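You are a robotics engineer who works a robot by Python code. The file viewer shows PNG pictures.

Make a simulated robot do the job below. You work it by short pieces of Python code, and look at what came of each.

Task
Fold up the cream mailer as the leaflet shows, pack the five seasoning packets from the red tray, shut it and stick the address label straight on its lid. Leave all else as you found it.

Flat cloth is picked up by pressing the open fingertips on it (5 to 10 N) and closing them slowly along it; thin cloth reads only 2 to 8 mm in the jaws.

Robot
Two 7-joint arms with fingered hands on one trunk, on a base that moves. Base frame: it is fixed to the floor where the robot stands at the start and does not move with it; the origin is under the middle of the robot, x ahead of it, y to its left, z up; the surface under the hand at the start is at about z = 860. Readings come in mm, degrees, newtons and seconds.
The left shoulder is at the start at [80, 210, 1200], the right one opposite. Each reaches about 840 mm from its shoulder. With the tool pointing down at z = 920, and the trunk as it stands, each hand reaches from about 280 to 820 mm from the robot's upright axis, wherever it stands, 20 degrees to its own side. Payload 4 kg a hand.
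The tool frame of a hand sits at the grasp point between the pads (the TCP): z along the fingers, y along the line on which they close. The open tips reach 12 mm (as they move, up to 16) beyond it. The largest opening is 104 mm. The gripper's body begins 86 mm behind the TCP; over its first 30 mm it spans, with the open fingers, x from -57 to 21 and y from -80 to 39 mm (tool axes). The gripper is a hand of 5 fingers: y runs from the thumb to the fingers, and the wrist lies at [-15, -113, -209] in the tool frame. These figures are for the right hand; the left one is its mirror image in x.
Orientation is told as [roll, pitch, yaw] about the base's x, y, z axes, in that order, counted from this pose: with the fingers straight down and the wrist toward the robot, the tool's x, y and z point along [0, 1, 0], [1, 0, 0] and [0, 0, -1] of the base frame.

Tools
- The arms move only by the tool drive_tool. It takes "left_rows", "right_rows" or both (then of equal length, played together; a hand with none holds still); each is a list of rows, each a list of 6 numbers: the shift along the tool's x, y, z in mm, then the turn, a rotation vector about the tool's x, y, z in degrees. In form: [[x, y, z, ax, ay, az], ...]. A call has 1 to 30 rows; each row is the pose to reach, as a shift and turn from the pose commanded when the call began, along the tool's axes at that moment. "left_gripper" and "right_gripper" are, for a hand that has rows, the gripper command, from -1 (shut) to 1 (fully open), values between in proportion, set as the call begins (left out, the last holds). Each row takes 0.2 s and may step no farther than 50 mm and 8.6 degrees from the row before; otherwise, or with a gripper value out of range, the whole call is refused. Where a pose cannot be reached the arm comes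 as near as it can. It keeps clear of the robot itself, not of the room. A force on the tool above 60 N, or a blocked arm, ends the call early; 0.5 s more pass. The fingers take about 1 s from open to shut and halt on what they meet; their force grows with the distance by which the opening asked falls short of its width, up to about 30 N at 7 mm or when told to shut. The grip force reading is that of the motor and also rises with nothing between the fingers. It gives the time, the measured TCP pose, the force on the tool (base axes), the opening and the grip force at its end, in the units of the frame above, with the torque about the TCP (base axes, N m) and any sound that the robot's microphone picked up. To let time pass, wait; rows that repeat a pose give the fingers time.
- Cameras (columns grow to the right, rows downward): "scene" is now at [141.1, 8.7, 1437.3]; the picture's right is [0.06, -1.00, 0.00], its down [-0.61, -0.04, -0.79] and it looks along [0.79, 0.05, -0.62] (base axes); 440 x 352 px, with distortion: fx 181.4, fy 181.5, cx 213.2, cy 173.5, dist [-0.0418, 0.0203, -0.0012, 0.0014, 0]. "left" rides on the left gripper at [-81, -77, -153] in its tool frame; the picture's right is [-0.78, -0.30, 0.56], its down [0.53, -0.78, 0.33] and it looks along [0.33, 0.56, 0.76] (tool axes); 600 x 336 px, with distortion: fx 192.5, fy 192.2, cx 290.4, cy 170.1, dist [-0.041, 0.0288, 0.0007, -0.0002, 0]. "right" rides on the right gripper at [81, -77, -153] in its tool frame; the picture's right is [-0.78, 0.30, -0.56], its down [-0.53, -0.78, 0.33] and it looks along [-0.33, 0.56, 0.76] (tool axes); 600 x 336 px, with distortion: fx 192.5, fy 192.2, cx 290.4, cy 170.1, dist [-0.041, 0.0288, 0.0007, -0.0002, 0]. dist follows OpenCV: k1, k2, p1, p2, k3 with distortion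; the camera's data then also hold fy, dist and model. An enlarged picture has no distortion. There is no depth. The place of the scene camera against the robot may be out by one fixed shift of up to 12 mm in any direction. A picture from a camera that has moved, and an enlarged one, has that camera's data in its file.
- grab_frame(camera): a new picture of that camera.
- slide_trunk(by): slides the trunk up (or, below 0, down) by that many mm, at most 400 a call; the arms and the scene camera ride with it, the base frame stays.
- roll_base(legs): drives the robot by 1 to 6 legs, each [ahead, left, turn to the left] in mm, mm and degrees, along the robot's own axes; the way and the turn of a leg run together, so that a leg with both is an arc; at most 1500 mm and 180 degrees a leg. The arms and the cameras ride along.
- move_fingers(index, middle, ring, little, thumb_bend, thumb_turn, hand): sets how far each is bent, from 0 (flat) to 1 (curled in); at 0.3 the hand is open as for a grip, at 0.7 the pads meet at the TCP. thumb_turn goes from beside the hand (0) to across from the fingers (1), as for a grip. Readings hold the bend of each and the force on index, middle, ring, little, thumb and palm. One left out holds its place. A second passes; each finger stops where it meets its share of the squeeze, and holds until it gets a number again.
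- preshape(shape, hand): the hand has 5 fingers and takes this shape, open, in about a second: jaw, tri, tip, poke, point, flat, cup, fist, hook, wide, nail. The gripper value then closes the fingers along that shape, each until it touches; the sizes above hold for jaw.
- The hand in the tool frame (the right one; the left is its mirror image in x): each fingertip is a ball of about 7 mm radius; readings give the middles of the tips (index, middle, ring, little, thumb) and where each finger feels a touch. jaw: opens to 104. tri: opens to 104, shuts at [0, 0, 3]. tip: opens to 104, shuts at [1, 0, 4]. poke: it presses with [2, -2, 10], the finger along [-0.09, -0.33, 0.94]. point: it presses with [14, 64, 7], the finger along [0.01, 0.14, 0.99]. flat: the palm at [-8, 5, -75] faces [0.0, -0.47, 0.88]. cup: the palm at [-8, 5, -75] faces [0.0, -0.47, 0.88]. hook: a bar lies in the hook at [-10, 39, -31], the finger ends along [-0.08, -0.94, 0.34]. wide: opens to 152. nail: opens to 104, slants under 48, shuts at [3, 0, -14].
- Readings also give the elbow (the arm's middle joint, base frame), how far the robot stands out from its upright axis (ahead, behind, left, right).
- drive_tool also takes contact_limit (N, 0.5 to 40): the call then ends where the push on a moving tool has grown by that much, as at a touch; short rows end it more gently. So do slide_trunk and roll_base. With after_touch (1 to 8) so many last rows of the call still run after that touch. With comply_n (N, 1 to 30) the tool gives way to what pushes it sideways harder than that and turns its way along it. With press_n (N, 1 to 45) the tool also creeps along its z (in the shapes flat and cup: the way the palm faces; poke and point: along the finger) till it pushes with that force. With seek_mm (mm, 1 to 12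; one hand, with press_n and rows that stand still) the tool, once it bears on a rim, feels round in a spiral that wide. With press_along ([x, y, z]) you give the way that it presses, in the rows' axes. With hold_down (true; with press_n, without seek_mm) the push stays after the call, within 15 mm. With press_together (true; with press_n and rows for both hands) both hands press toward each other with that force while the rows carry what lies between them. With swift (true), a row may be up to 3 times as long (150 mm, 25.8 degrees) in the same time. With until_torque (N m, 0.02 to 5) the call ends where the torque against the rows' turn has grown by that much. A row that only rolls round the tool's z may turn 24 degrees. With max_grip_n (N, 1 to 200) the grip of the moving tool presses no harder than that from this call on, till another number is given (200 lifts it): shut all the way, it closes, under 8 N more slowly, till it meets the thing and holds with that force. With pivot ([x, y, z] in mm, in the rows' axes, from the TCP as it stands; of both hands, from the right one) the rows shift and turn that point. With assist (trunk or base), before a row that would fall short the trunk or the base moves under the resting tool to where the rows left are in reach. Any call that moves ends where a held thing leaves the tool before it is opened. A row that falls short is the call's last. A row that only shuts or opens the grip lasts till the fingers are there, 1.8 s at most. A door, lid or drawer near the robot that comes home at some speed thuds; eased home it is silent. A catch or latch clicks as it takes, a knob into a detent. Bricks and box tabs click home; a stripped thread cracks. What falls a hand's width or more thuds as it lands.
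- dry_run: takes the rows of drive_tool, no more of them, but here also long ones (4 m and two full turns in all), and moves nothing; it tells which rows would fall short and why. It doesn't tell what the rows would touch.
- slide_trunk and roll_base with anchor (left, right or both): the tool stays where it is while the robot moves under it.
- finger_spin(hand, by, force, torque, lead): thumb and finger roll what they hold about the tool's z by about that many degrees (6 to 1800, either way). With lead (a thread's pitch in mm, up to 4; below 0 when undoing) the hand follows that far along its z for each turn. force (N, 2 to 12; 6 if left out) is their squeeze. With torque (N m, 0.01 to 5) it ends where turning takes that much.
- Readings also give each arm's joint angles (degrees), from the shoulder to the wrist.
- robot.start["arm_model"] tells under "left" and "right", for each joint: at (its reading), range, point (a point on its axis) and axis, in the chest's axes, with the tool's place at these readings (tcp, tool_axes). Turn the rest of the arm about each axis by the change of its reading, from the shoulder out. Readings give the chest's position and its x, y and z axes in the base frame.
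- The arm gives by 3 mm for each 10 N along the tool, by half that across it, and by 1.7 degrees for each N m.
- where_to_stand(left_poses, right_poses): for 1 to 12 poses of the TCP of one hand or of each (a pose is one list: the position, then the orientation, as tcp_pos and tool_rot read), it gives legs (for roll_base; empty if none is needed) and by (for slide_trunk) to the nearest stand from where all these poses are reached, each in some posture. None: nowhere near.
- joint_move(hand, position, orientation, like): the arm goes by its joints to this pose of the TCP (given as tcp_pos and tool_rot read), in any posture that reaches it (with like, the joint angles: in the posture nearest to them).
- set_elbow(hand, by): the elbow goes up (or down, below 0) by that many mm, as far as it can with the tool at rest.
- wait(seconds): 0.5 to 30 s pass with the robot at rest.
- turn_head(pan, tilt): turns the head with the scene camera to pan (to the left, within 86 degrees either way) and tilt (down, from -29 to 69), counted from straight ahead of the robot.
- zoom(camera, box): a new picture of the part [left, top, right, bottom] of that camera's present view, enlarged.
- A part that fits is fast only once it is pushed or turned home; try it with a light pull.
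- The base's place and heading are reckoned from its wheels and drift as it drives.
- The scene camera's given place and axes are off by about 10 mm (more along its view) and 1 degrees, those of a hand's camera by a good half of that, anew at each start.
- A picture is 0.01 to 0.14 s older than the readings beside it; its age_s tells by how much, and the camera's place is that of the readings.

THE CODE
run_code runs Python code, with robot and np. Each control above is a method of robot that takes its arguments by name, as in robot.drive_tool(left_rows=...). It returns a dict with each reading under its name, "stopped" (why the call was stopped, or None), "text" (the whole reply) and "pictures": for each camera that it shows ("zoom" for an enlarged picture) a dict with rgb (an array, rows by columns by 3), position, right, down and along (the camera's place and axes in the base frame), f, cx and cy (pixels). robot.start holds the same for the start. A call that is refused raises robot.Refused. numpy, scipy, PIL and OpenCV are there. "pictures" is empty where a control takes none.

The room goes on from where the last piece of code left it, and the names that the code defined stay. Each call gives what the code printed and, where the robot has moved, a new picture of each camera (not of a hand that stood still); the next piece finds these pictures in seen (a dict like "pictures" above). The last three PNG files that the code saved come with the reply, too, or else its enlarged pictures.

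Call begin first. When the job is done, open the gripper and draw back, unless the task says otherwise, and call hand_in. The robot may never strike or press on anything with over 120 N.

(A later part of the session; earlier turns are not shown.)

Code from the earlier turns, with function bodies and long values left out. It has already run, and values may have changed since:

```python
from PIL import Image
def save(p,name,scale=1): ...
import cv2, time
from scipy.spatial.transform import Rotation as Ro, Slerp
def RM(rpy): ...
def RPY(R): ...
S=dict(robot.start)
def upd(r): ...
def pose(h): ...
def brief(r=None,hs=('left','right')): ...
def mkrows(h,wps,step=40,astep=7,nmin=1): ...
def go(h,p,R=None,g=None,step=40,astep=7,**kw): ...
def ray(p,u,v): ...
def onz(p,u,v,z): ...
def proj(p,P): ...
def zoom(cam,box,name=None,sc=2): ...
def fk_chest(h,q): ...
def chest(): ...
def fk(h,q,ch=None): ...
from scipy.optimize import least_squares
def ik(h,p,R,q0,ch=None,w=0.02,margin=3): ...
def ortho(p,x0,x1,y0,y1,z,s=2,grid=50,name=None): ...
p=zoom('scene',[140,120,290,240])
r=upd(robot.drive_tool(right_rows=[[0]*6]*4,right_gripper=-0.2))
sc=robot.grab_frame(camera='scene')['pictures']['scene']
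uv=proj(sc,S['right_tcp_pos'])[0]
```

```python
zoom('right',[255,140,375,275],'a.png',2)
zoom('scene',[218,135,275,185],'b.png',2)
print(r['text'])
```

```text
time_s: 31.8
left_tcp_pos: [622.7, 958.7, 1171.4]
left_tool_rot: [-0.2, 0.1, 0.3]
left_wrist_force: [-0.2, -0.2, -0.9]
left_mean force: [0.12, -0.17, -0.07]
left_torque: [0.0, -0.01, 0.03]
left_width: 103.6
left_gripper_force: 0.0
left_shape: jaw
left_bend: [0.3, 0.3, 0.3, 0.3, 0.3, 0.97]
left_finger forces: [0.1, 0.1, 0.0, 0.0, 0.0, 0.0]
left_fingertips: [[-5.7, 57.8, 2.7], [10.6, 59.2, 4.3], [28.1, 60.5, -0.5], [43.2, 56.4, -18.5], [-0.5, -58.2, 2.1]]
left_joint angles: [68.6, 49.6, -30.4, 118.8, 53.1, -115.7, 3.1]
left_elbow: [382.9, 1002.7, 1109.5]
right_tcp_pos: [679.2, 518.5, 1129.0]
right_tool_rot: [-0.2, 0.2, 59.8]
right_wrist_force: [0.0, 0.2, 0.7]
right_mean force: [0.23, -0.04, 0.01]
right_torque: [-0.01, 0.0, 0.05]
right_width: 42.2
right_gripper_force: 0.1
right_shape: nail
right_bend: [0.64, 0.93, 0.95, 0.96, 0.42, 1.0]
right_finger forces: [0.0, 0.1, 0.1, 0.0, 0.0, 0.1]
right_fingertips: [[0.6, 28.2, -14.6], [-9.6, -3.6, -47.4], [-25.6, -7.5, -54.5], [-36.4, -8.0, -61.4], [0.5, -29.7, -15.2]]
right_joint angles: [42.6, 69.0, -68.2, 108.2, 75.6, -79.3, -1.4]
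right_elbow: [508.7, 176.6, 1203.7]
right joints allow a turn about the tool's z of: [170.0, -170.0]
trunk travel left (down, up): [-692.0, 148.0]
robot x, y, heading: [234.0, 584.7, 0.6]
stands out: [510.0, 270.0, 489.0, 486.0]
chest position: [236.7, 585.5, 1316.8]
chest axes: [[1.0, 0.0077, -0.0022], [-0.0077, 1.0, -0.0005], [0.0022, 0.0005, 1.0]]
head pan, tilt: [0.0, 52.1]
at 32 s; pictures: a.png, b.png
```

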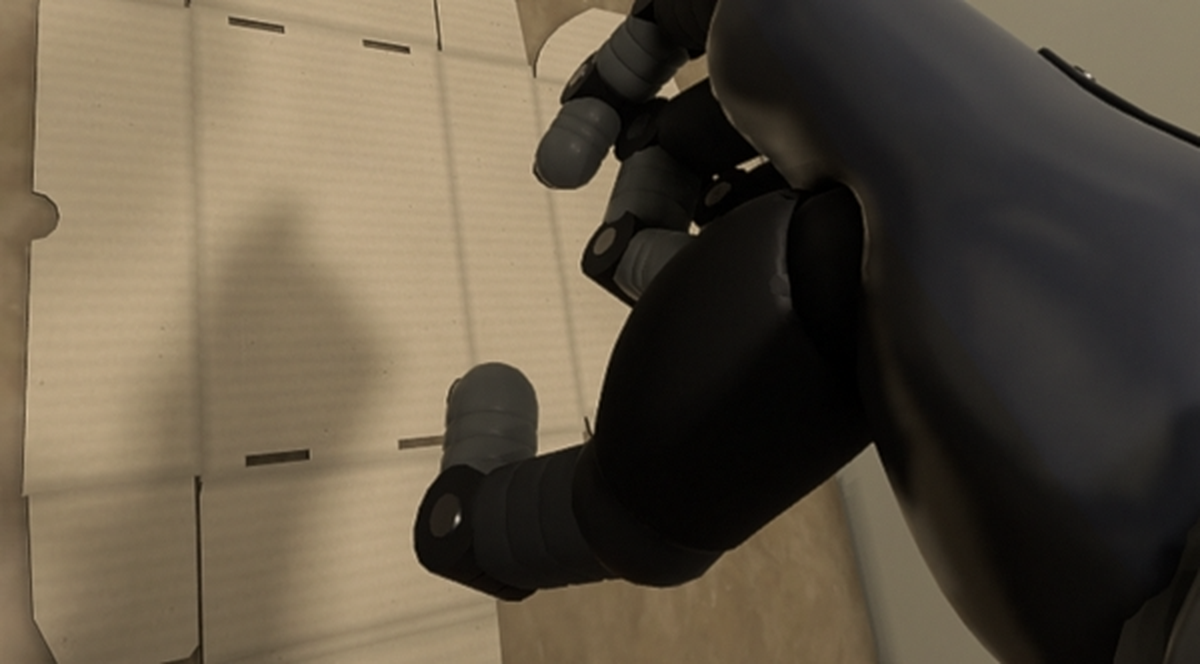

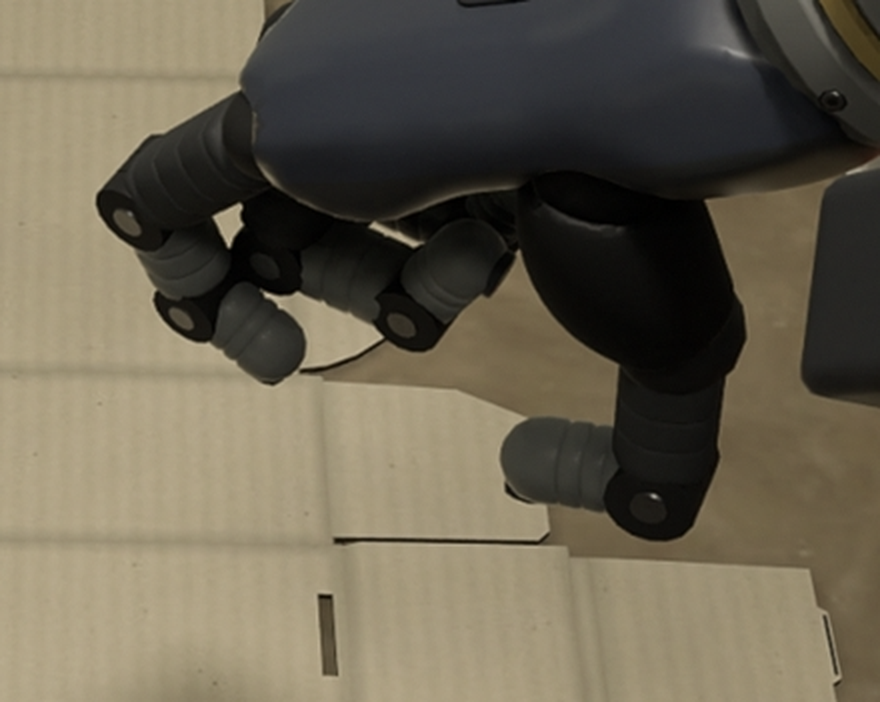

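```python
def tips(h):
    p,R=pose(h); return np.array(S[h+'_fingertips'])@R.T+p
def shape(h,s): return upd(robot.preshape(shape=s,hand=h))
def hold(h,n=3,**kw): return upd(robot.drive_tool(**{h+'_rows':[[0]*6]*n},**kw))
def snap(c='scene'): return robot.grab_frame(camera=c)['pictures'][c]
def look(P,w=50,name='a.png',cam='scene',marks=(),sc=2,asp=None):
    s=snap(cam); uv=proj(s,P)[0]; H,W=s['rgb'].shape[:2]; a=H/W
    x0=min(max(uv[0]-w,0),W-2*w); y0=min(max(uv[1]-w*a,0),H-2*w*a)
    p=zoom(cam,[x0,y0,x0+2*w,y0+2*w*a])
    im=np.array(Image.fromarray(p['rgb']).resize((int(p['rgb'].shape[1]*sc),int(p['rgb'].shape[0]*sc)),Image.LANCZOS))
    for m in marks:
        u=(proj(p,m)[0]+.5)*sc-.5; cv2.circle(im,(int(round(u[0])),int(round(u[1]))),3,(255,0,0),-1)
    save(im,name); return p
r=go('right',[640,330,1060],[0,0,45]); shape('right','poke')
shape('left','poke')
r=go('left',[800,660,1000],[0,0,-60]); brief()
r=go('left',[800,660,895],[0,0,-60]); 
r=go('left',[800,660,855],[0,0,-60],step=5,contact_limit=2); brief(); print(tips('left')); print(S['left_fingertips'])
look(tips('left')[0],40,marks=[tips('left')[0]])
```

```text
t 39.8 stopped None
  left [801.2, 664.1, 999.8] [0.2, 0.3, -59.9] F [0.8, 0.2, 0.5] w 0.0 ff [0.0, 0.0, 0.0, 0.0, 0.0, 0.0] J [27.4, 51.8, -56.7, 74.1, 61.7, -72.5, -32.4]
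  right [639.3, 331.3, 1059.9] [0.0, -0.1, 45.4] F [1.1, 0.4, -0.2] w 0.0 ff [0.0, 0.0, 0.1, 0.0, 0.1, 0.1] J [84.8, 53.8, -76.6, 114.9, 75.2, -80.7, -23.8]
t 42.9 stopped stopped in row 7 (left hand): the force on the tool changed by as much as was asked; the commanded pose now lies on the row's line, as far along as the tool got
  left [799.1, 659.0, 874.1] [-0.1, 0.0, -60.1] F [1.0, 0.1, 0.4] w 0.0 ff [0.2, 0.1, 0.1, 0.0, 0.0, 0.0] J [25.2, 42.8, -60.4, 60.1, 61.6, -57.0, -45.0]
  right [639.3, 331.5, 1060.0] [0.0, -0.1, 45.4] F [0.0, -0.5, -1.0] w 0.0 ff [0.1, 0.0, 0.0, 0.0, 0.0, 0.0] J [84.8, 53.8, -76.7, 114.9, 75.2, -80.7, -23.9]
[[795.9 658.1 870.3]
 [805.9 666.5 921.5]
 [817.8 678.  929.7]
 [828.  684.4 935.9]
 [792.5 658.1 914.7]]
[[-3.2, -0.8, 3.8], [9.6, -3.1, -47.4], [25.6, -7.1, -55.6], [37.6, -7.6, -61.9], [-6.3, -2.5, -40.6]]
at 43 s; pictures: scene, right, left, a.png
```

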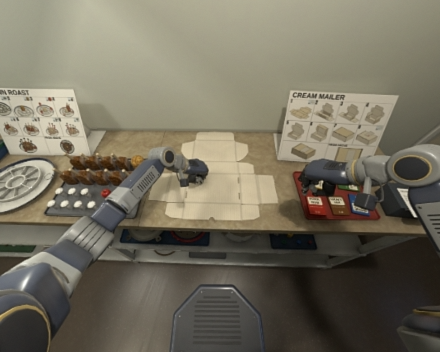

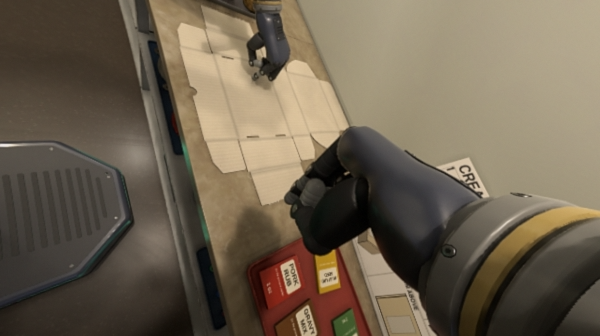

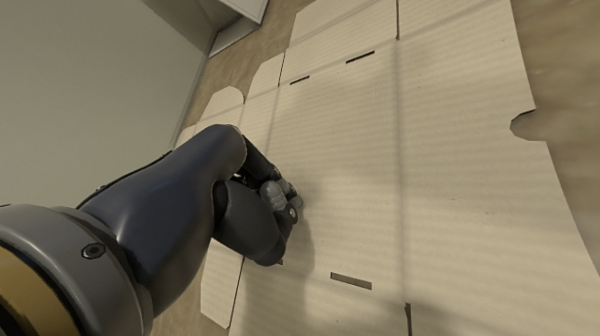

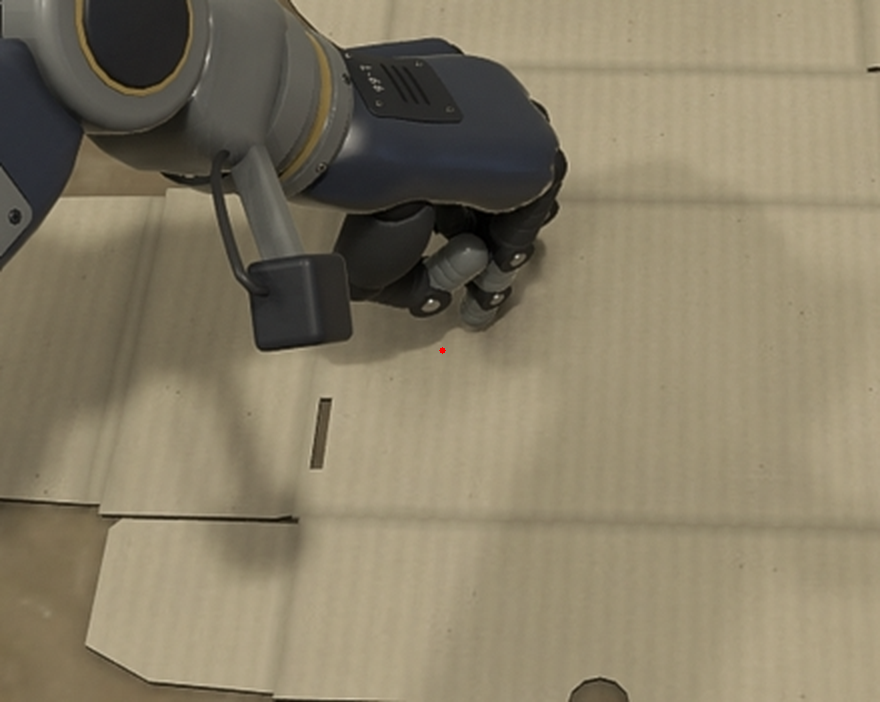

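```python
ZB=863.
SL=np.array([[856,688],[774,690],[852,461],[770,463.]])
OBS=[]
def camdict(p): return {k:(np.array(v) if k in('position','right','down','along','dist') else v) for k,v in p.items() if k!='rgb'}
def findslots(cam,SLs=None,dbg=None):
    SLs=SL if SLs is None else SLs
    s=snap(cam); H,W=s['rgb'].shape[:2]; out=[]
    for side in (0,1):
        c=SLs[2*side:2*side+2].mean(0)
        pts=np.array([[c[0]+a,c[1]+b,ZB] for a in(-85,85) for b in(-35,35)])
        if np.any((pts-s['position'])@s['along']<30): continue
        uv=proj(s,pts); lo=uv.min(0); hi=uv.max(0)
        lo=np.maximum(lo,0); hi=np.minimum(hi,[W,H])
        if np.any(hi-lo<8): continue
        p=zoom(cam,[lo[0],lo[1],hi[0],hi[1]])
        x0,x1,y0,y1=c[0]-85,c[0]+85,c[1]-35,c[1]+35
        im=ortho(p,x0,x1,y0,y1,ZB,3,grid=0); g=im.astype(float).mean(2)
        bg=cv2.medianBlur(g.astype(np.uint8),51).astype(float)
        m=(g<bg*0.72).astype(np.uint8)
        n,lab,st,cen=cv2.connectedComponentsWithStats(m)
        for i in range(1,n):
            w_,h_=st[i,2]/3,st[i,3]/3
            if 27<h_<38 and 2.5<w_<9 and st[i,4]>300:
                X=np.array([x1-cen[i,1]/3,y1-cen[i,0]/3,ZB]); j=int(np.argmin(np.linalg.norm(SLs-X[:2],axis=1)))
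                d=X-p['position']; cc=np.array([d@p['right'],d@p['down'],d@p['along']])
                out.append((cam,j,np.array(p['position']),np.array([p['right'],p['down'],p['along']]).T,cc/np.linalg.norm(cc),X))
    print(cam,[(o[1],o[5][:2]) for o in out]); return out
OBS+=findslots('left')
for pp,rr in [([800,680,960],[0,0,-60]),([760,720,1040],[0,0,-20]),([800,700,1000],[0,0,-100]),([720,760,980],[0,0,0]),([700,700,1100],[20,20,-50])]:
    go('left',pp,rr); hold('left',2); OBS+=findslots('left')
go('left',[640,860,1100],[0,0,-40]); OBS+=findslots('scene')
for pp,rr in [([800,500,930],[0,0,60]),([800,480,980],[0,0,60]),([760,440,1040],[0,0,20]),([800,460,1000],[0,0,100]),([720,400,980],[0,0,0]),([700,460,1100],[-20,20,50])]:
    go('right',pp,rr); hold('right',2); OBS+=findslots('right')
go('right',[640,310,1100],[0,0,40]); OBS+=findslots('scene'); brief()
```

```text
left [(1, array([744.2, 712.3])), (2, array([818.8, 487.8])), (3, array([740.5, 488.8]))]
left [(0, array([822.2, 708.9])), (1, array([744.3, 710.2])), (2, array([819. , 486.9])), (3, array([740.8, 488.1]))]
left [(0, array([825.9, 708.3])), (1, array([746.5, 709.5])), (2, array([822.8, 485.8])), (3, array([743.1, 487.2]))]
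left [(0, array([819.5, 713.2])), (2, array([815.7, 490.9]))]
left [(0, array([827.8, 708.1])), (1, array([748.4, 709.4])), (2, array([825. , 485.6])), (3, array([744.9, 487.1]))]
left [(0, array([821.7, 709.7])), (1, array([744.4, 710.9])), (2, array([819. , 489.7])), (3, array([741. , 490.9]))]
scene [(0, array([843.6, 702. ])), (1, array([761.5, 703.7])), (2, array([839.5, 475.3])), (3, array([757.3, 477.5]))]
right [(0, array([828.2, 720.3])), (1, array([750.2, 721.3]))]
right [(0, array([827.6, 717.8])), (1, array([749.9, 719. ]))]
right [(0, array([830.7, 712.7])), (1, array([752.8, 713.8]))]
right [(0, array([887.9, 687.1])), (0, array([822., 720.])), (1, array([745. , 721.3]))]
right [(0, array([831.6, 709.9])), (2, array([828.2, 492.7])), (3, array([750.2, 493.9]))]
right [(0, array([827.5, 716.9])), (1, array([749.9, 718.1]))]
scene [(0, array([843.7, 702.1])), (1, array([761.7, 703.8])), (2, array([839.5, 475.4])), (3, array([757.3, 477.6]))]
t 77.7 stopped None
  left [639.6, 864.1, 1099.2] [0.1, 0.0, -40.1] F [-0.4, -0.5, 0.7] w 0.0 ff [0.1, 0.1, 0.0, 0.0, 0.0, 0.1] J [70.9, 42.8, -49.1, 114.5, 67.0, -102.3, -24.1]
  right [638.7, 307.2, 1105.9] [0.1, -0.1, 40.2] F [0.9, 0.0, 0.1] w 0.0 ff [0.0, 0.1, 0.1, 0.0, 0.0, 0.0] J [79.5, 51.1, -59.7, 115.3, 74.5, -94.0, -20.1]
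at 78 s; pictures: scene, right, left, 108_zoom.png, 111_zoom.png, 112_zoom.png
```

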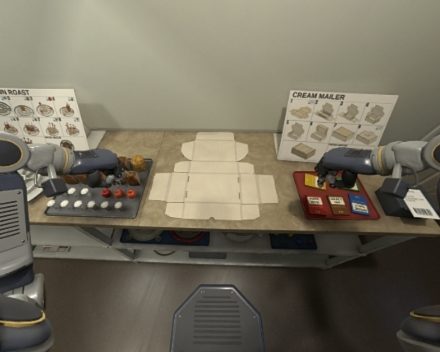

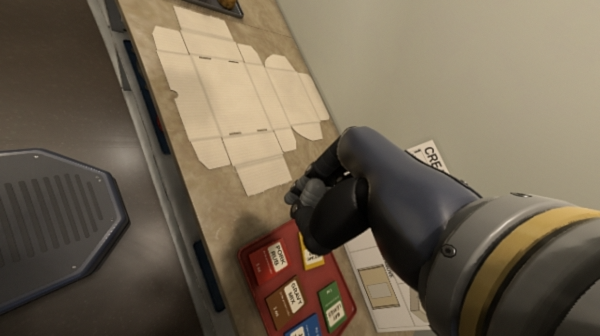

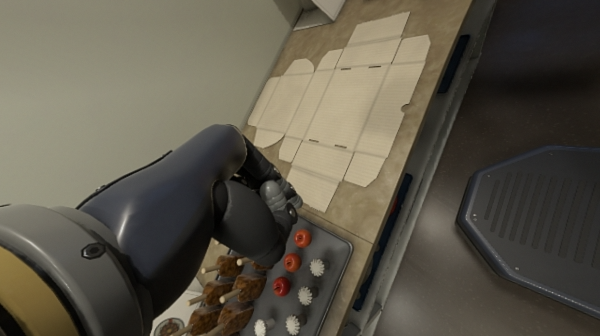

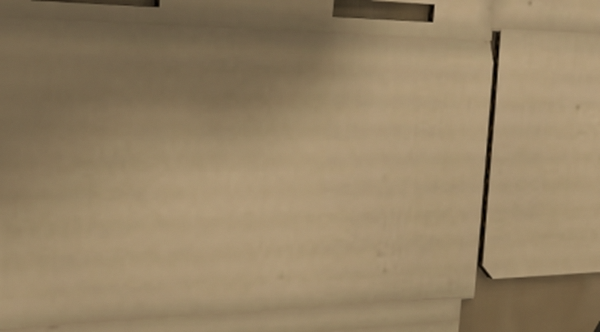

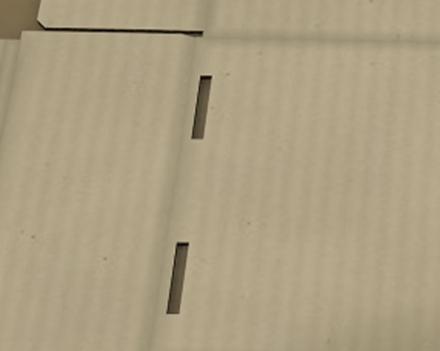

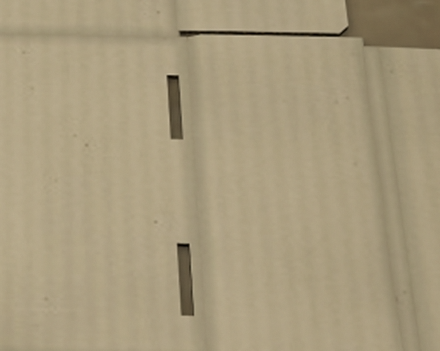

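```python
OBS=[o for o in OBS if o[5][0]<880]
SL=np.array([[827,712],[748,713],[823,490],[745,491.]])
for pp,rr in [([800,500,930],[0,0,60]),([800,460,1000],[0,0,100]),([740,400,980],[0,0,0]),([700,460,1100],[-20,20,50]),([800,560,1050],[0,0,70])]:
    go('right',pp,rr); hold('right',2); OBS+=findslots('right')
go('right',[640,310,1100],[0,0,40])
SLsc=np.array([[843,702],[761,703],[839,475],[757,477.]])
for pan,tilt in [(25,52),(-25,60),(0,68),(0,35),(0,52)]:
    upd(robot.turn_head(pan=pan,tilt=tilt)); upd(robot.wait(seconds=.5)); OBS+=findslots('scene',SLsc)
upd(robot.slide_trunk(by=-100)); upd(robot.wait(seconds=.5)); OBS+=findslots('scene',SLsc)
upd(robot.slide_trunk(by=200)); upd(robot.wait(seconds=.5)); OBS+=findslots('scene',SLsc)
upd(robot.slide_trunk(by=-100))
CI={'left':0,'right':1,'scene':2}
def resid(x,prior=True):
    pts=np.c_[x[:8].reshape(4,2),np.full(4,ZB)]; res=[]
    for cam,j,pos,Rc,d,_ in OBS:
        e=x[8+6*CI[cam]:14+6*CI[cam]]
        o=pos+Rc@e[:3]; dd=Rc@Ro.from_rotvec(np.radians(e[3:])).apply(d)
        v=pts[j]-o; res+=list(np.cross(dd,v)/0.7)
    if prior:
        for c,i in CI.items():
            e=x[8+6*i:14+6*i]; s=(10,1) if c=='scene' else (6,.6); res+=list(e[:3]/s[0])+list(e[3:]/s[1])
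    return np.array(res)
sol=least_squares(resid,np.r_[SL.ravel(),np.zeros(18)],loss='soft_l1'); x=sol.x
print(x[:8].reshape(4,2)); print(np.round(x[8:].reshape(3,6),2).tolist()); rr=resid(x,False).reshape(-1,3)*.7; print(np.linalg.norm(rr,axis=1))
save(np.zeros((8,8,3),np.uint8),'z.png')
```

```text
right [(0, array([827.3, 718.1])), (1, array([749.3, 719.2])), (2, array([823.8, 500.8])), (3, array([746.1, 501.9]))]
right [(0, array([821.3, 719.6])), (1, array([743.8, 720.9])), (2, array([818. , 502.8])), (3, array([740.5, 504.1]))]
right [(0, array([829.3, 709.4])), (2, array([825.8, 493.3])), (3, array([748.3, 494.5]))]
right [(0, array([825.8, 714.5])), (1, array([748.7, 715.7])), (2, array([822.5, 498.9])), (3, array([745.5, 500.1]))]
right [(0, array([828.4, 720.7])), (1, array([750.2, 721.8])), (2, array([824.8, 502.6])), (3, array([746.9, 503.7]))]
scene [(0, array([849.8, 705. ])), (1, array([767.5, 706.7])), (2, array([844.6, 477.6])), (3, array([762. , 479.9]))]
scene [(0, array([837.1, 700.7])), (1, array([755.8, 702.3])), (2, array([834.7, 474.9])), (3, array([753.1, 476.9]))]
scene [(0, array([848.2, 703.4])), (1, array([765.7, 704.9])), (2, array([845.2, 476. ])), (3, array([762.9, 477.9]))]
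scene [(0, array([839. , 701.3])), (1, array([757.5, 703.3])), (2, array([834. , 475.3])), (3, array([752.2, 477.7]))]
scene [(0, array([843.5, 702. ])), (1, array([761.7, 703.8])), (2, array([839.5, 475. ])), (3, array([757.4, 477.3]))]
scene [(0, array([844.8, 703.9])), (1, array([762.4, 705.6])), (2, array([841.1, 475.5])), (3, array([758.2, 477.7]))]
scene [(0, array([842.8, 700.5])), (1, array([761.2, 702.2])), (2, array([838.6, 474.6])), (3, array([757.2, 476.7]))]
[[825.2 713.4]
 [746.4 715. ]
 [820.5 492.9]
 [741.8 494.5]]
[[-1.14, 4.48, 1.37, 0.11, -0.22, 0.38], [-0.61, 6.54, -7.79, -0.06, -0.15, 0.37], [-5.79, 4.51, 11.67, -0.77, -0.61, 0.16]]
[1.  0.7 0.5 0.7 1.3 0.6 1.1 0.4 0.  0.5 0.2 0.9 0.8 1.  1.  0.7 1.  0.6 1.5 0.8 1.2 0.1 0.4 0.2 0.2 1.4 1.5 0.5 0.2 0.8 0.9 0.3 0.9 1.  0.5 0.2 1.6
 1.7 0.1 0.2 0.2 0.2 0.1 0.5 0.3 0.4 1.  0.4 1.2 1.2 1.4 2.1 2.  1.1 1.  0.4 0.1 0.7 0.6 0.7 1.  0.4 0.7 0.3 0.7 0.2 0.3 0.6 0.4 0.1 0.6 0.3 0.1 0.3
 0.1 0.6 0.2 0.1 0.2 0.4 0.2 0.6 0.3 0.7 0.3 0.3 0.8 0.1 0.3]
at 112 s; pictures: scene, right, z.png
```

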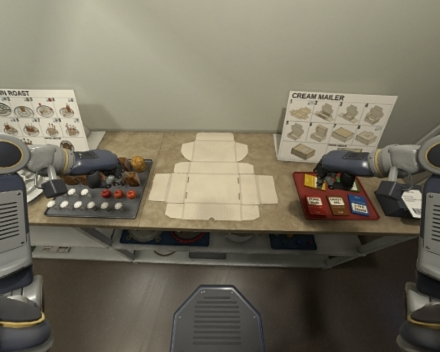

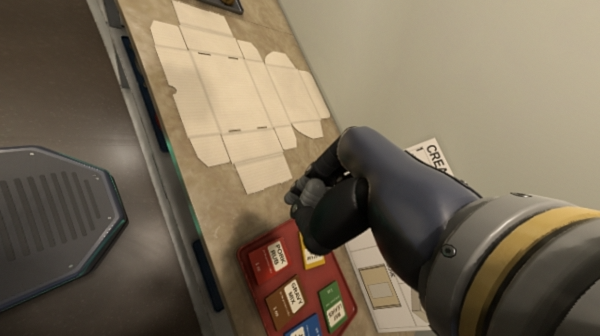

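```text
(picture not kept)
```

```python
CAL={c:x[8+6*i:14+6*i].copy() for c,i in CI.items()}
def fix(p,cam):
    p=dict(p); e=CAL[cam]; Rc=np.array([p['right'],p['down'],p['along']]).T
    p['position']=np.array(p['position'])+Rc@e[:3]; Rn=Rc@Ro.from_rotvec(np.radians(e[3:])).as_matrix()
    p['right'],p['down'],p['along']=Rn.T; return p
def snap(c='scene'): return fix(robot.grab_frame(camera=c)['pictures'][c],c)
def zoom(cam,box,name=None,sc=2):
    p=fix(robot.zoom(camera=cam,box=[float(b) for b in box])['pictures']['zoom'],cam)
    if name: save(p,name,sc)
    return p
pz=zoom('scene',[140,120,290,240]); ortho(pz,580,1180,300,900,863,2,name='a.png')
```

```text
at 112 s; pictures: a.png
```

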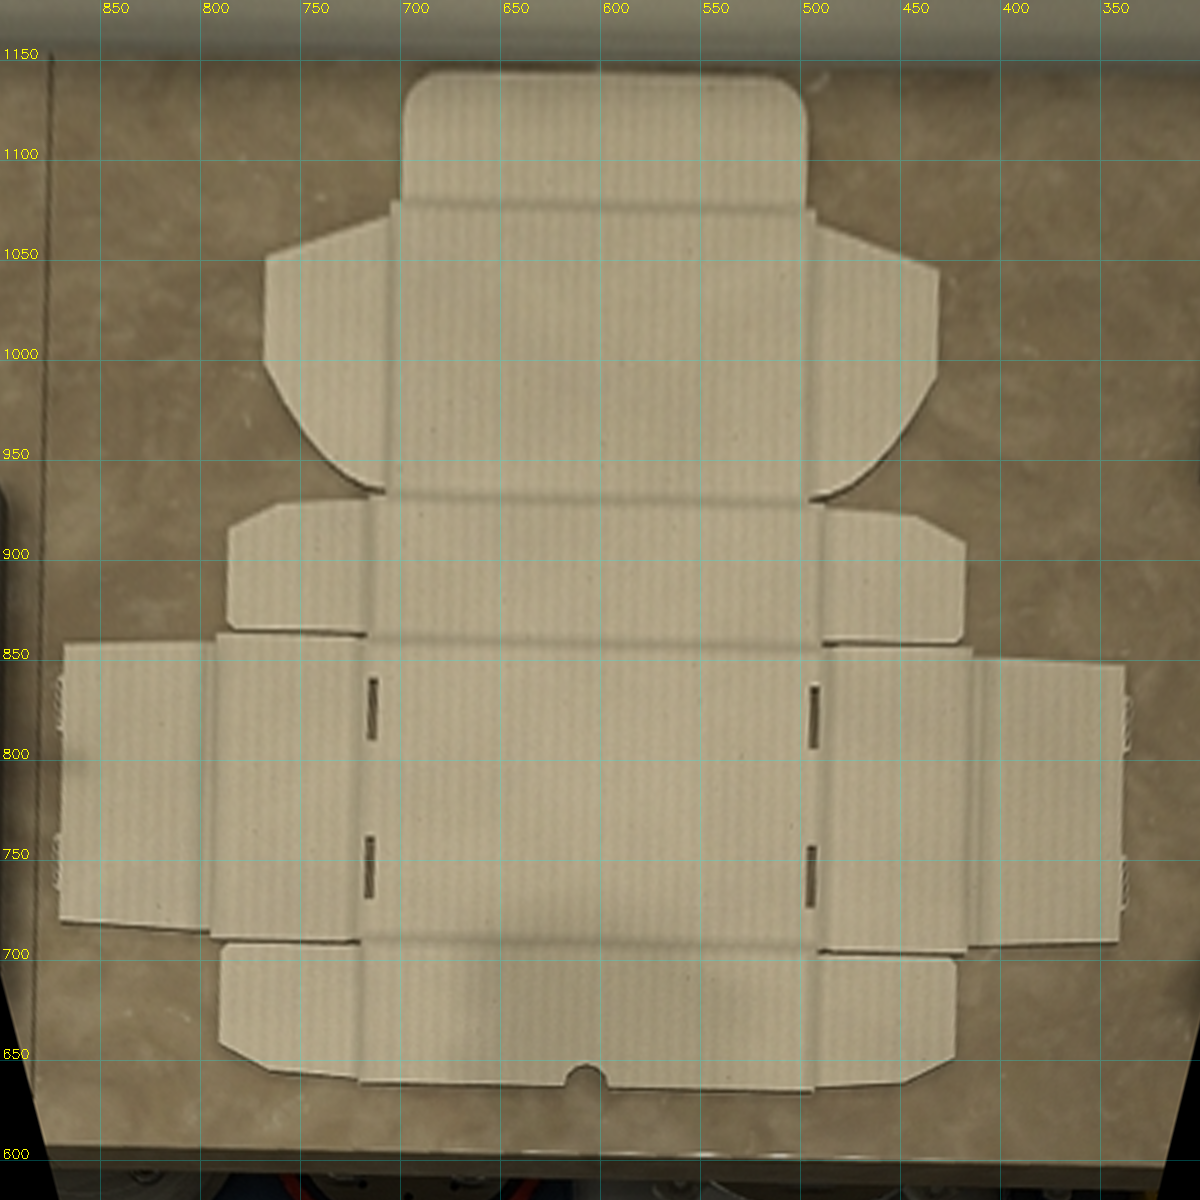

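```python
s=snap(); C=s['position']; Pt=np.array([660,560,1180.]); xa=(C-Pt)/np.linalg.norm(C-Pt); ya=np.array([0,1,0.]); ya-=xa*(xa@ya); ya/=np.linalg.norm(ya); za=np.cross(xa,ya)
Rv=np.array([xa,ya,za]).T; print(RPY(Rv))
go('right',[640,480,1150],[0,0,80]); go('right',Pt,Rv); brief()
def toolview(h,name,ys=(-90,130),zs=(-150,30),s=4,x=0,cam='scene'):
    p,R=pose(h); sn=snap(cam)
    cs=np.array([[x,a,b] for a in ys for b in zs])@R.T+p; uv=proj(sn,cs); z_=zoom(cam,list(uv.min(0))+list(uv.max(0)))
    Y,Z=np.meshgrid(np.arange(ys[1],ys[0],-1/s),np.arange(zs[0],zs[1],1/s))
    W=np.stack([np.full(Y.size,x),Y.ravel(),Z.ravel()],1)@R.T+p; uv=proj(z_,W).astype(np.float32)
    im=cv2.remap(np.ascontiguousarray(z_['rgb']),uv[:,0].reshape(Y.shape),uv[:,1].reshape(Y.shape),cv2.INTER_CUBIC)
    im=(255*(im/255.)**.6).astype(np.uint8)
    for y in range(-100,140,20):
        j=int((ys[1]-y)*s); cv2.line(im,(j,0),(j,8),(255,255,0),1); cv2.putText(im,str(y),(j-10,20),0,.4,(255,255,0),1)
        for z in range(-160,40,20): cv2.circle(im,(j,int((z-zs[0])*s)),1,(0,255,255),-1)
    for z in range(-160,40,20): cv2.putText(im,str(z),(0,int((z-zs[0])*s)),0,.4,(255,255,0),1)
    for t in np.array(S[h+'_fingertips'])[[0,4]]: cv2.circle(im,(int((ys[1]-t[1])*s),int((t[2]-zs[0])*s)),3,(255,0,0),-1)
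    if name: save(im,name)
    return im
shape('right','nail'); hold('right',4,right_gripper=-0.2); print(S['right_fingertips'])
toolview('right','a.png',ys=(-80,80),zs=(-90,20),s=7)
upd(robot.move_fingers(hand='right',index=0.1)); print(S['right_fingertips'],S['right_bend']); i1=toolview('right',None,s=3)
shape('right','point'); print(S['right_fingertips']); i2=toolview('right',None,s=3)
shape('right','flat'); print(S['right_fingertips']); i3=toolview('right',None,s=3)
shape('right','jaw'); hold('right',6,right_gripper=-1); print(S['right_fingertips']); i4=toolview('right',None,s=3)
save(np.vstack([np.hstack([i1,i2]),np.hstack([i3,i4])]),'b.png')
```

```text
[48.6  3.  87.4]
t 115.3 stopped None
  left [639.1, 866.2, 1100.3] [0.0, -0.1, -40.1] F [-0.9, 0.0, -0.1] w 0.0 ff [0.0, 0.0, 0.1, 0.0, 0.0, 0.0] J [71.4, 42.9, -49.5, 114.7, 67.2, -102.1, -24.0]
  right [659.6, 560.6, 1183.0] [48.4, 2.6, 87.2] F [-1.2, 0.2, -1.0] w 0.0 ff [0.1, 0.0, 0.0, 0.0, 0.0, 0.0] J [16.1, 72.8, -55.5, 58.0, 115.0, -109.2, -17.4]
[[2.0, 27.9, -13.7], [-8.2, -3.4, -46.4], [-24.9, -6.1, -55.1], [-36.2, -7.9, -61.1], [1.7, -29.0, -14.5]]
[[7.7, 53.7, -5.5], [-8.2, -3.4, -46.4], [-24.9, -6.1, -55.1], [-36.2, -7.9, -61.1], [1.7, -29.0, -14.5]] [0.37, 0.93, 0.95, 0.96, 0.42, 1.0]
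[[14.8, 63.9, -0.7], [-8.8, -8.2, -53.0], [-26.1, -10.5, -57.8], [-36.5, -10.2, -60.6], [18.1, 33.4, -27.4]]
[[12.1, 96.5, -23.6], [-11.0, 98.7, -11.8], [-32.4, 93.3, -18.8], [-52.7, 65.0, -26.1], [42.2, 56.4, -47.0]]
[[7.2, 4.0, 4.9], [-11.4, 2.7, 2.6], [-26.4, 3.8, 0.3], [-41.5, 6.2, -12.0], [-1.2, 0.1, -0.4]]
at 129 s; pictures: scene, right, a.png, b.png
```

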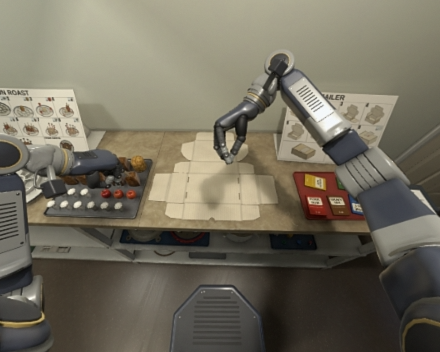

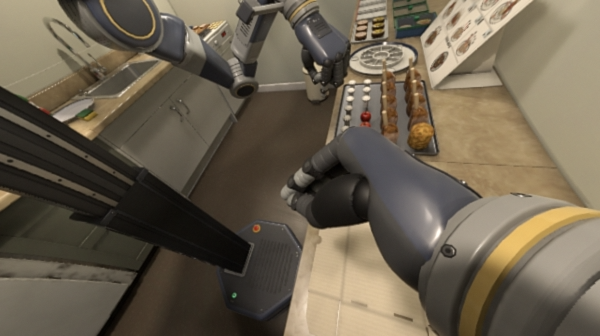

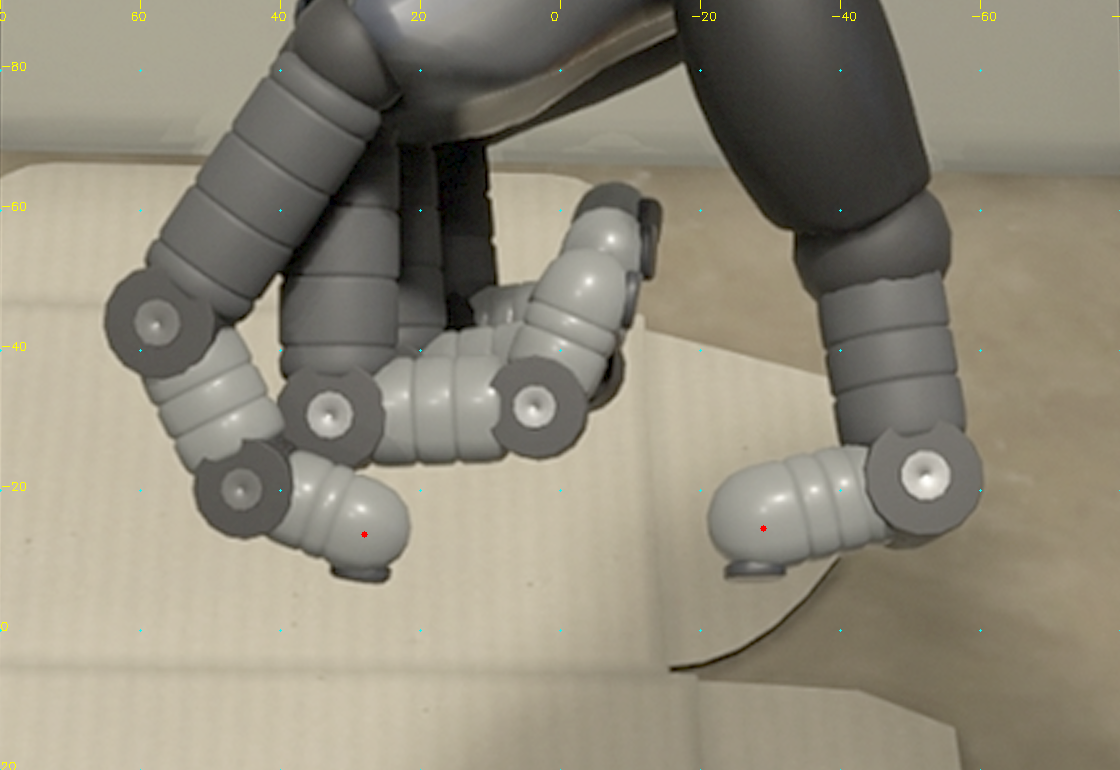

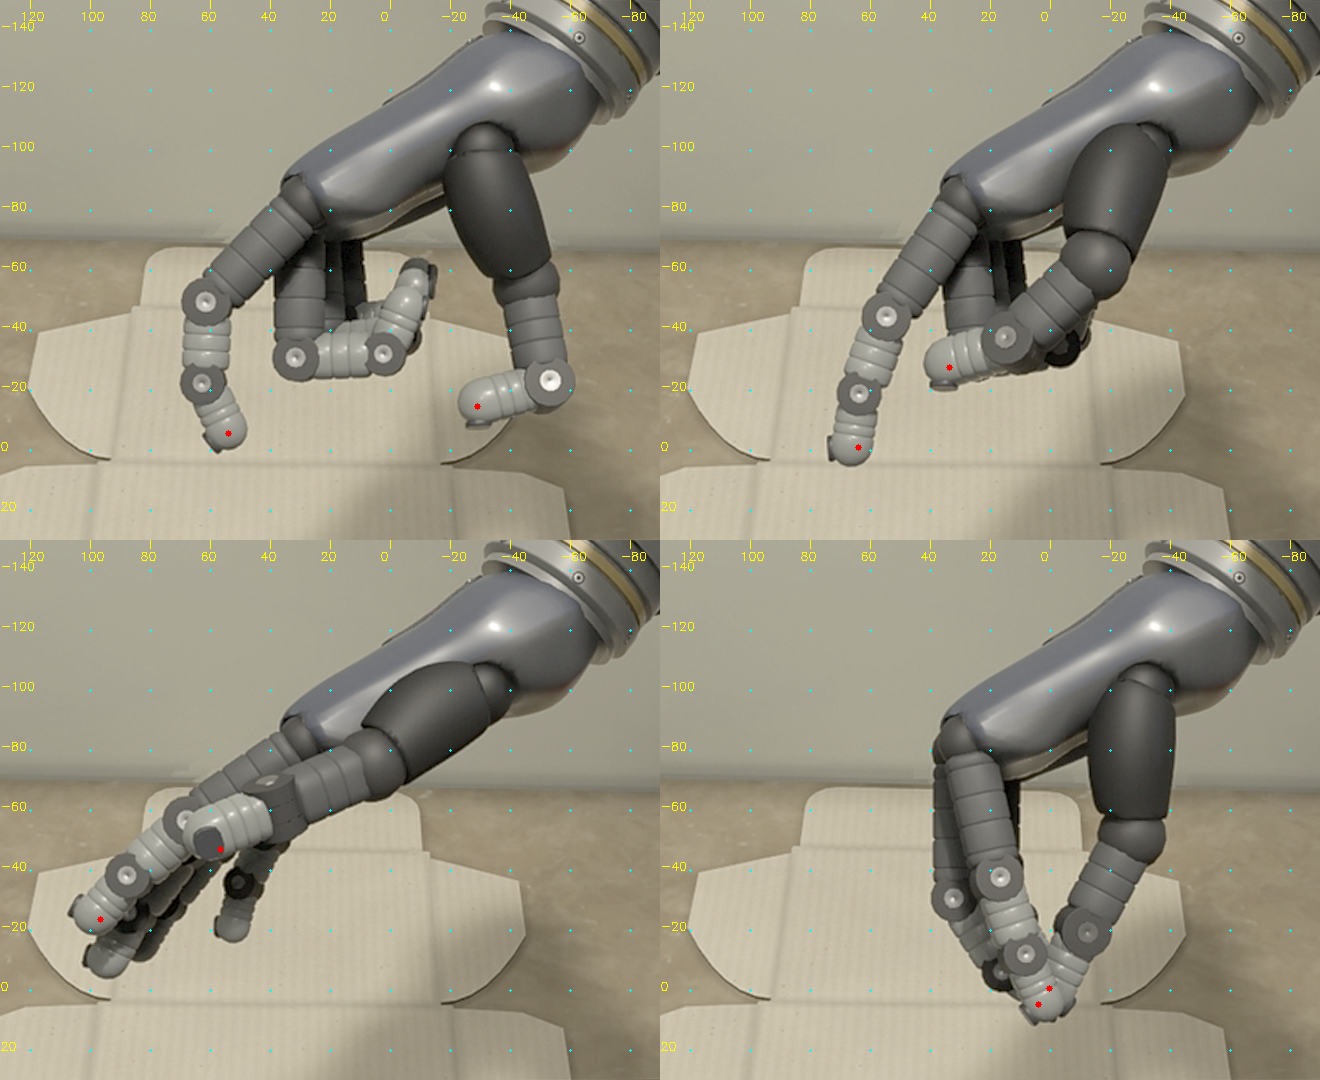

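```python
def resample(h,wps,n):
    pass
def go2(L,R_,step=40,astep=7,**kw):
    # L,R_: lists of (p,R) waypoints of equal length
    rows={'left':[],'right':[]}; cur={h:pose(h) for h in rows}; st=dict(cur)
    for a,b in zip(L,R_):
        tg={}; n=1
        for h,(p,R) in(('left',a),('right',b)):
            pc,Rc=cur[h]; p=pc if p is None else np.array(p,float)
            R=Rc if R is None else (RM(R) if np.shape(R)==(3,) else R)
            rv=Ro.from_matrix(R@Rc.T).as_rotvec(); tg[h]=(p,R,rv)
            n=max(n,int(np.ceil(max(np.linalg.norm(p-pc)/step,np.degrees(np.linalg.norm(rv))/astep))))
        for h in rows:
            pc,Rc=cur[h]; p,R,rv=tg[h]; p0,Rr=st[h]
            for i in range(1,n+1):
                pi=pc+(p-pc)*i/n; Ri=Ro.from_rotvec(rv*i/n).as_matrix()@Rc
                rows[h].append([float(v) for v in list(Rr.T@(pi-p0))+list(np.degrees(Ro.from_matrix(Rr.T@Ri).as_rotvec()))])
            cur[h]=(p,R)
    return upd(robot.drive_tool(left_rows=rows['left'],right_rows=rows['right'],**kw))
def path(h,wps,g=None,step=40,astep=7,**kw):
    a={h+'_rows':mkrows(h,wps,step,astep)}
    if g is not None: a[h+'_gripper']=g
    return upd(robot.drive_tool(**a,**kw))
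def rel(h,d,step=40,**kw): return go(h,pose(h)[0]+np.array(d,float),None,step=step,**kw)
def tcp_for(h,tipw,R,i=0):
    R=RM(R) if np.shape(R)==(3,) else R
    return np.array(tipw,float)-R@np.array(S[h+'_fingertips'][i]),R
go('right',[720,480,1050],[0,0,60]); shape('right','poke')
go2([([785,690,950],[0,0,-60]),([785,690,885],None)],[([782,520,950],[0,0,60]),([782,520,885],None)]); hold('right',2); brief()
for h in('left','right'):
    rel(h,[0,0,-20],step=4,contact_limit=3); print(h,tips(h)[0],S[h+'_wrist_force'],S[h+'_finger forces'])
go2([(pose('left')[0]+[0,0,-2],None)],[(pose('right')[0]+[0,0,-2],None)]); upd(robot.wait(seconds=.5)); brief(); print(tips('left')[0],tips('right')[0])
```

```text
t 136.3 stopped None
  left [783.7, 689.2, 886.2] [-0.2, -0.2, -60.1] F [-0.4, 0.7, 0.4] w 0.0 ff [0.0, 0.0, 0.0, 0.1, 0.0, 0.1] J [31.8, 39.8, -59.4, 66.7, 59.6, -62.1, -46.8]
  right [784.3, 520.1, 889.7] [0.0, 0.0, 59.9] F [0.4, -0.1, -0.3] w 0.0 ff [0.0, 0.0, 0.1, 0.0, 0.1, 0.0] J [32.1, 46.9, -74.2, 67.6, 65.6, -53.9, -35.9]
left [781.9 685.1 870.6] [0.2, -0.3, 2.3] [1.0, 0.0, 0.0, 0.0, 0.0, 0.0]
right [782.5 522.9 869.4] [0.2, 0.4, 1.5] [0.4, 0.0, 0.0, 0.0, 0.1, 0.0]
t 140.8 stopped None
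  left [783.6, 688.2, 873.3] [-0.3, -0.3, -60.1] F [-0.2, 0.1, 3.3] w 0.0 ff [3.4, 0.0, 0.0, 0.0, 0.1, 0.0] J [31.1, 39.1, -59.1, 64.6, 59.9, -60.6, -48.6]
  right [783.1, 521.2, 874.6] [0.0, -0.1, 59.9] F [1.0, -0.6, 3.4] w 0.0 ff [3.3, 0.0, 0.0, 0.1, 0.0, 0.0] J [31.3, 45.5, -73.9, 65.2, 65.7, -52.2, -38.1]
[780.9 686.9 871.1] [780.9 521.1 871.8]
at 141 s; pictures: scene, right, left
```

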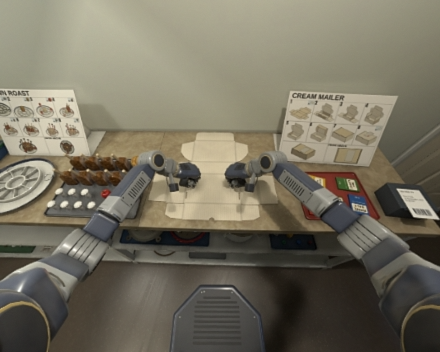

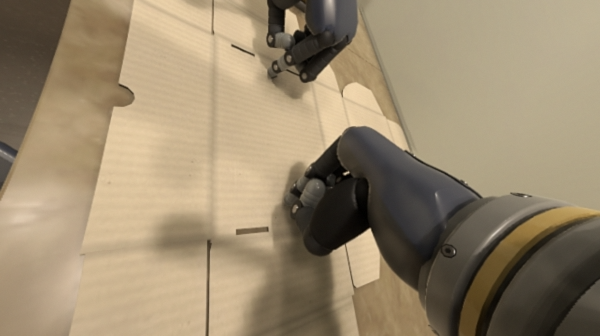

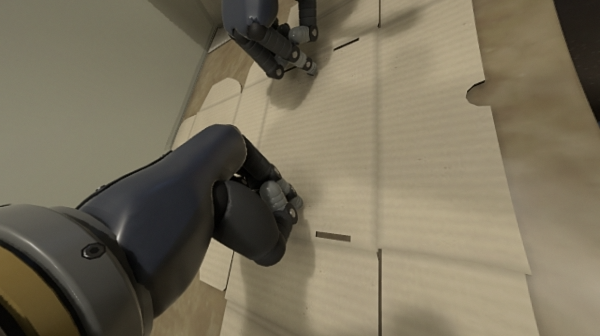

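```python
def mk_hold(rows,n): return rows+[rows[-1]]*n
def path(h,wps,g=None,step=40,astep=7,settle=2,**kw):
    rows=mkrows(h,wps,step,astep)
    rows=mk_hold(rows,max(0,min(settle,30-len(rows))))
    a={h+'_rows':rows}
    if g is not None: a[h+'_gripper']=g
    return upd(robot.drive_tool(**a,**kw))
def go(h,p,R=None,**kw): return path(h,[(p,R)],**kw)
go2([(pose('left')[0]+[-63,0,-1],None)],[(pose('right')[0]+[-60,0,-1],None)],step=6); brief()
go2([(pose('left')[0]+[0,0,60],None),([660,840,1040],[0,0,-50])],[(pose('right')[0]+[0,0,60],None),([660,360,1040],[0,0,50])])
pz=zoom('scene',[140,130,290,250]); ortho(pz,520,1120,300,900,863,1.7,name='a.png')
```

```text
t 143.4 stopped None
  left [721.6, 689.6, 873.9] [0.1, -0.3, -60.0] F [1.2, 2.1, 5.8] w 0.0 ff [4.7, 0.0, 0.0, 0.1, 0.0, 0.0] J [43.3, 27.6, -63.5, 80.6, 50.7, -66.0, -46.5]
  right [725.2, 521.3, 873.8] [-0.1, -0.4, 59.8] F [3.5, 0.2, 7.1] w 0.0 ff [7.0, 0.1, 0.0, 0.0, 0.1, 0.0] J [43.1, 37.5, -80.1, 79.9, 55.9, -55.0, -32.9]
at 146 s; pictures: scene, right, left, a.png
```

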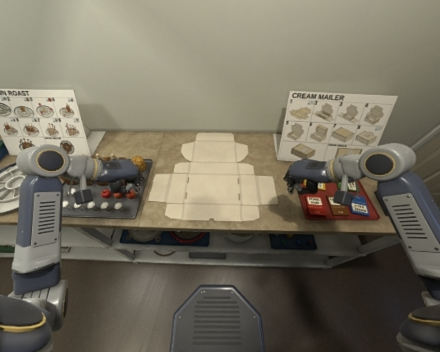

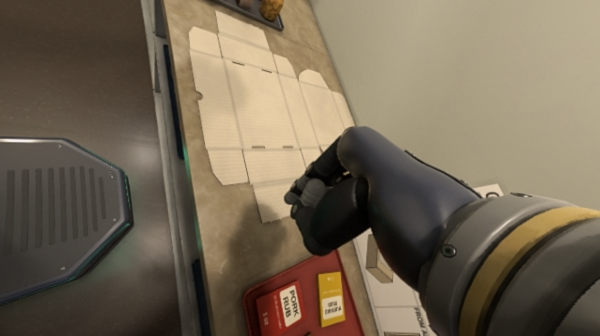

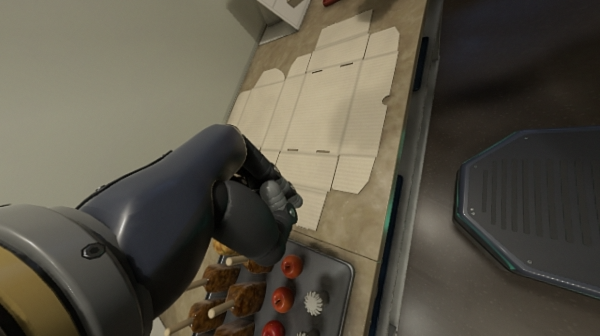

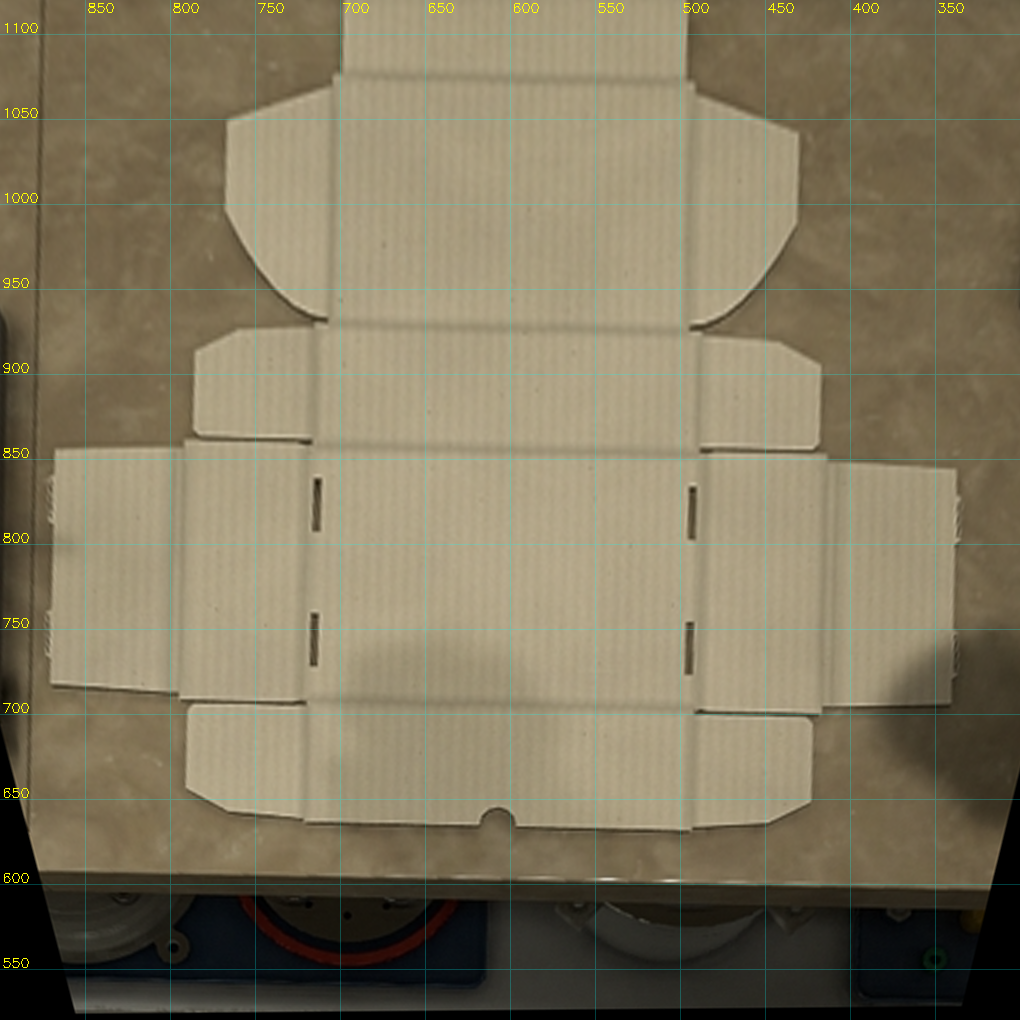

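```python
shape('left','flat'); print(S['left_fingertips'])
p,R=tcp_for('left',[790,604,920],[0,0,-45],1); go('left',p,R); rel('left',[0,0,-35]); print(tips('left'))
rel('left',[0,0,-25],step=4,contact_limit=4,settle=0); brief(hs=['left']); print(tips('left'))
rel('left',[0,0,-3]); brief(hs=['left']); print(tips('left'))
rel('left',[-30,0,0],step=5); brief(hs=['left']); print(tips('left'))
pz=zoom('scene',[140,130,290,250]); ortho(pz,520,1120,300,900,863,1.5,name='a.png')
```

```text
[[-11.4, 95.6, -22.5], [10.9, 104.0, -17.6], [33.2, 92.6, -20.8], [56.1, 68.1, -29.2], [-43.8, 54.0, -47.2]]
[[768.1 590.2 891.1]
 [791.3 598.  885.7]
 [800.9 620.8 889.6]
 [801.3 650.2 900.8]
 [719.8 596.7 912.6]]
t 152.0 stopped stopped in row 7 (left hand): the force on the tool changed by as much as was asked; the commanded pose now lies on the row's line, as far along as the tool got
  left [709.3, 668.1, 845.1] [0.0, -0.8, -45.2] F [-0.1, 0.4, 2.7] w 96.0 ff [0.0, 2.8, 0.0, 0.0, 0.1, 0.0] J [46.7, 18.0, -68.2, 84.0, 34.5, -56.9, -30.2]
[[768.3 592.5 871.9]
 [793.1 599.4 868.3]
 [801.  623.1 870.6]
 [801.3 652.6 881.5]
 [719.8 599.1 892.8]]
t 153.1 stopped None
  left [710.8, 666.0, 843.4] [-0.2, -1.0, -45.1] F [0.4, 0.2, 6.8] w 96.0 ff [0.0, 6.1, 0.0, 0.1, 0.0, 0.0] J [46.3, 18.2, -68.0, 83.4, 35.0, -56.4, -30.2]
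[[769.9 590.6 870.6]
 [793.  596.8 866.9]
 [802.6 621.3 869.1]
 [802.8 650.9 879.8]
 [721.4 597.2 891.4]]
t 154.9 stopped None
  left [681.6, 667.1, 843.8] [0.3, -1.3, -44.7] F [1.9, 0.2, 7.6] w 96.0 ff [0.0, 7.4, 0.0, 0.0, 0.0, 0.1] J [55.7, 8.0, -69.8, 89.5, 29.0, -59.8, -36.4]
[[741.  592.1 871.4]
 [764.2 600.8 865.6]
 [773.5 623.  870.3]
 [773.4 652.5 881.1]
 [692.2 598.3 891.8]]
at 155 s; pictures: scene, left, a.png
```

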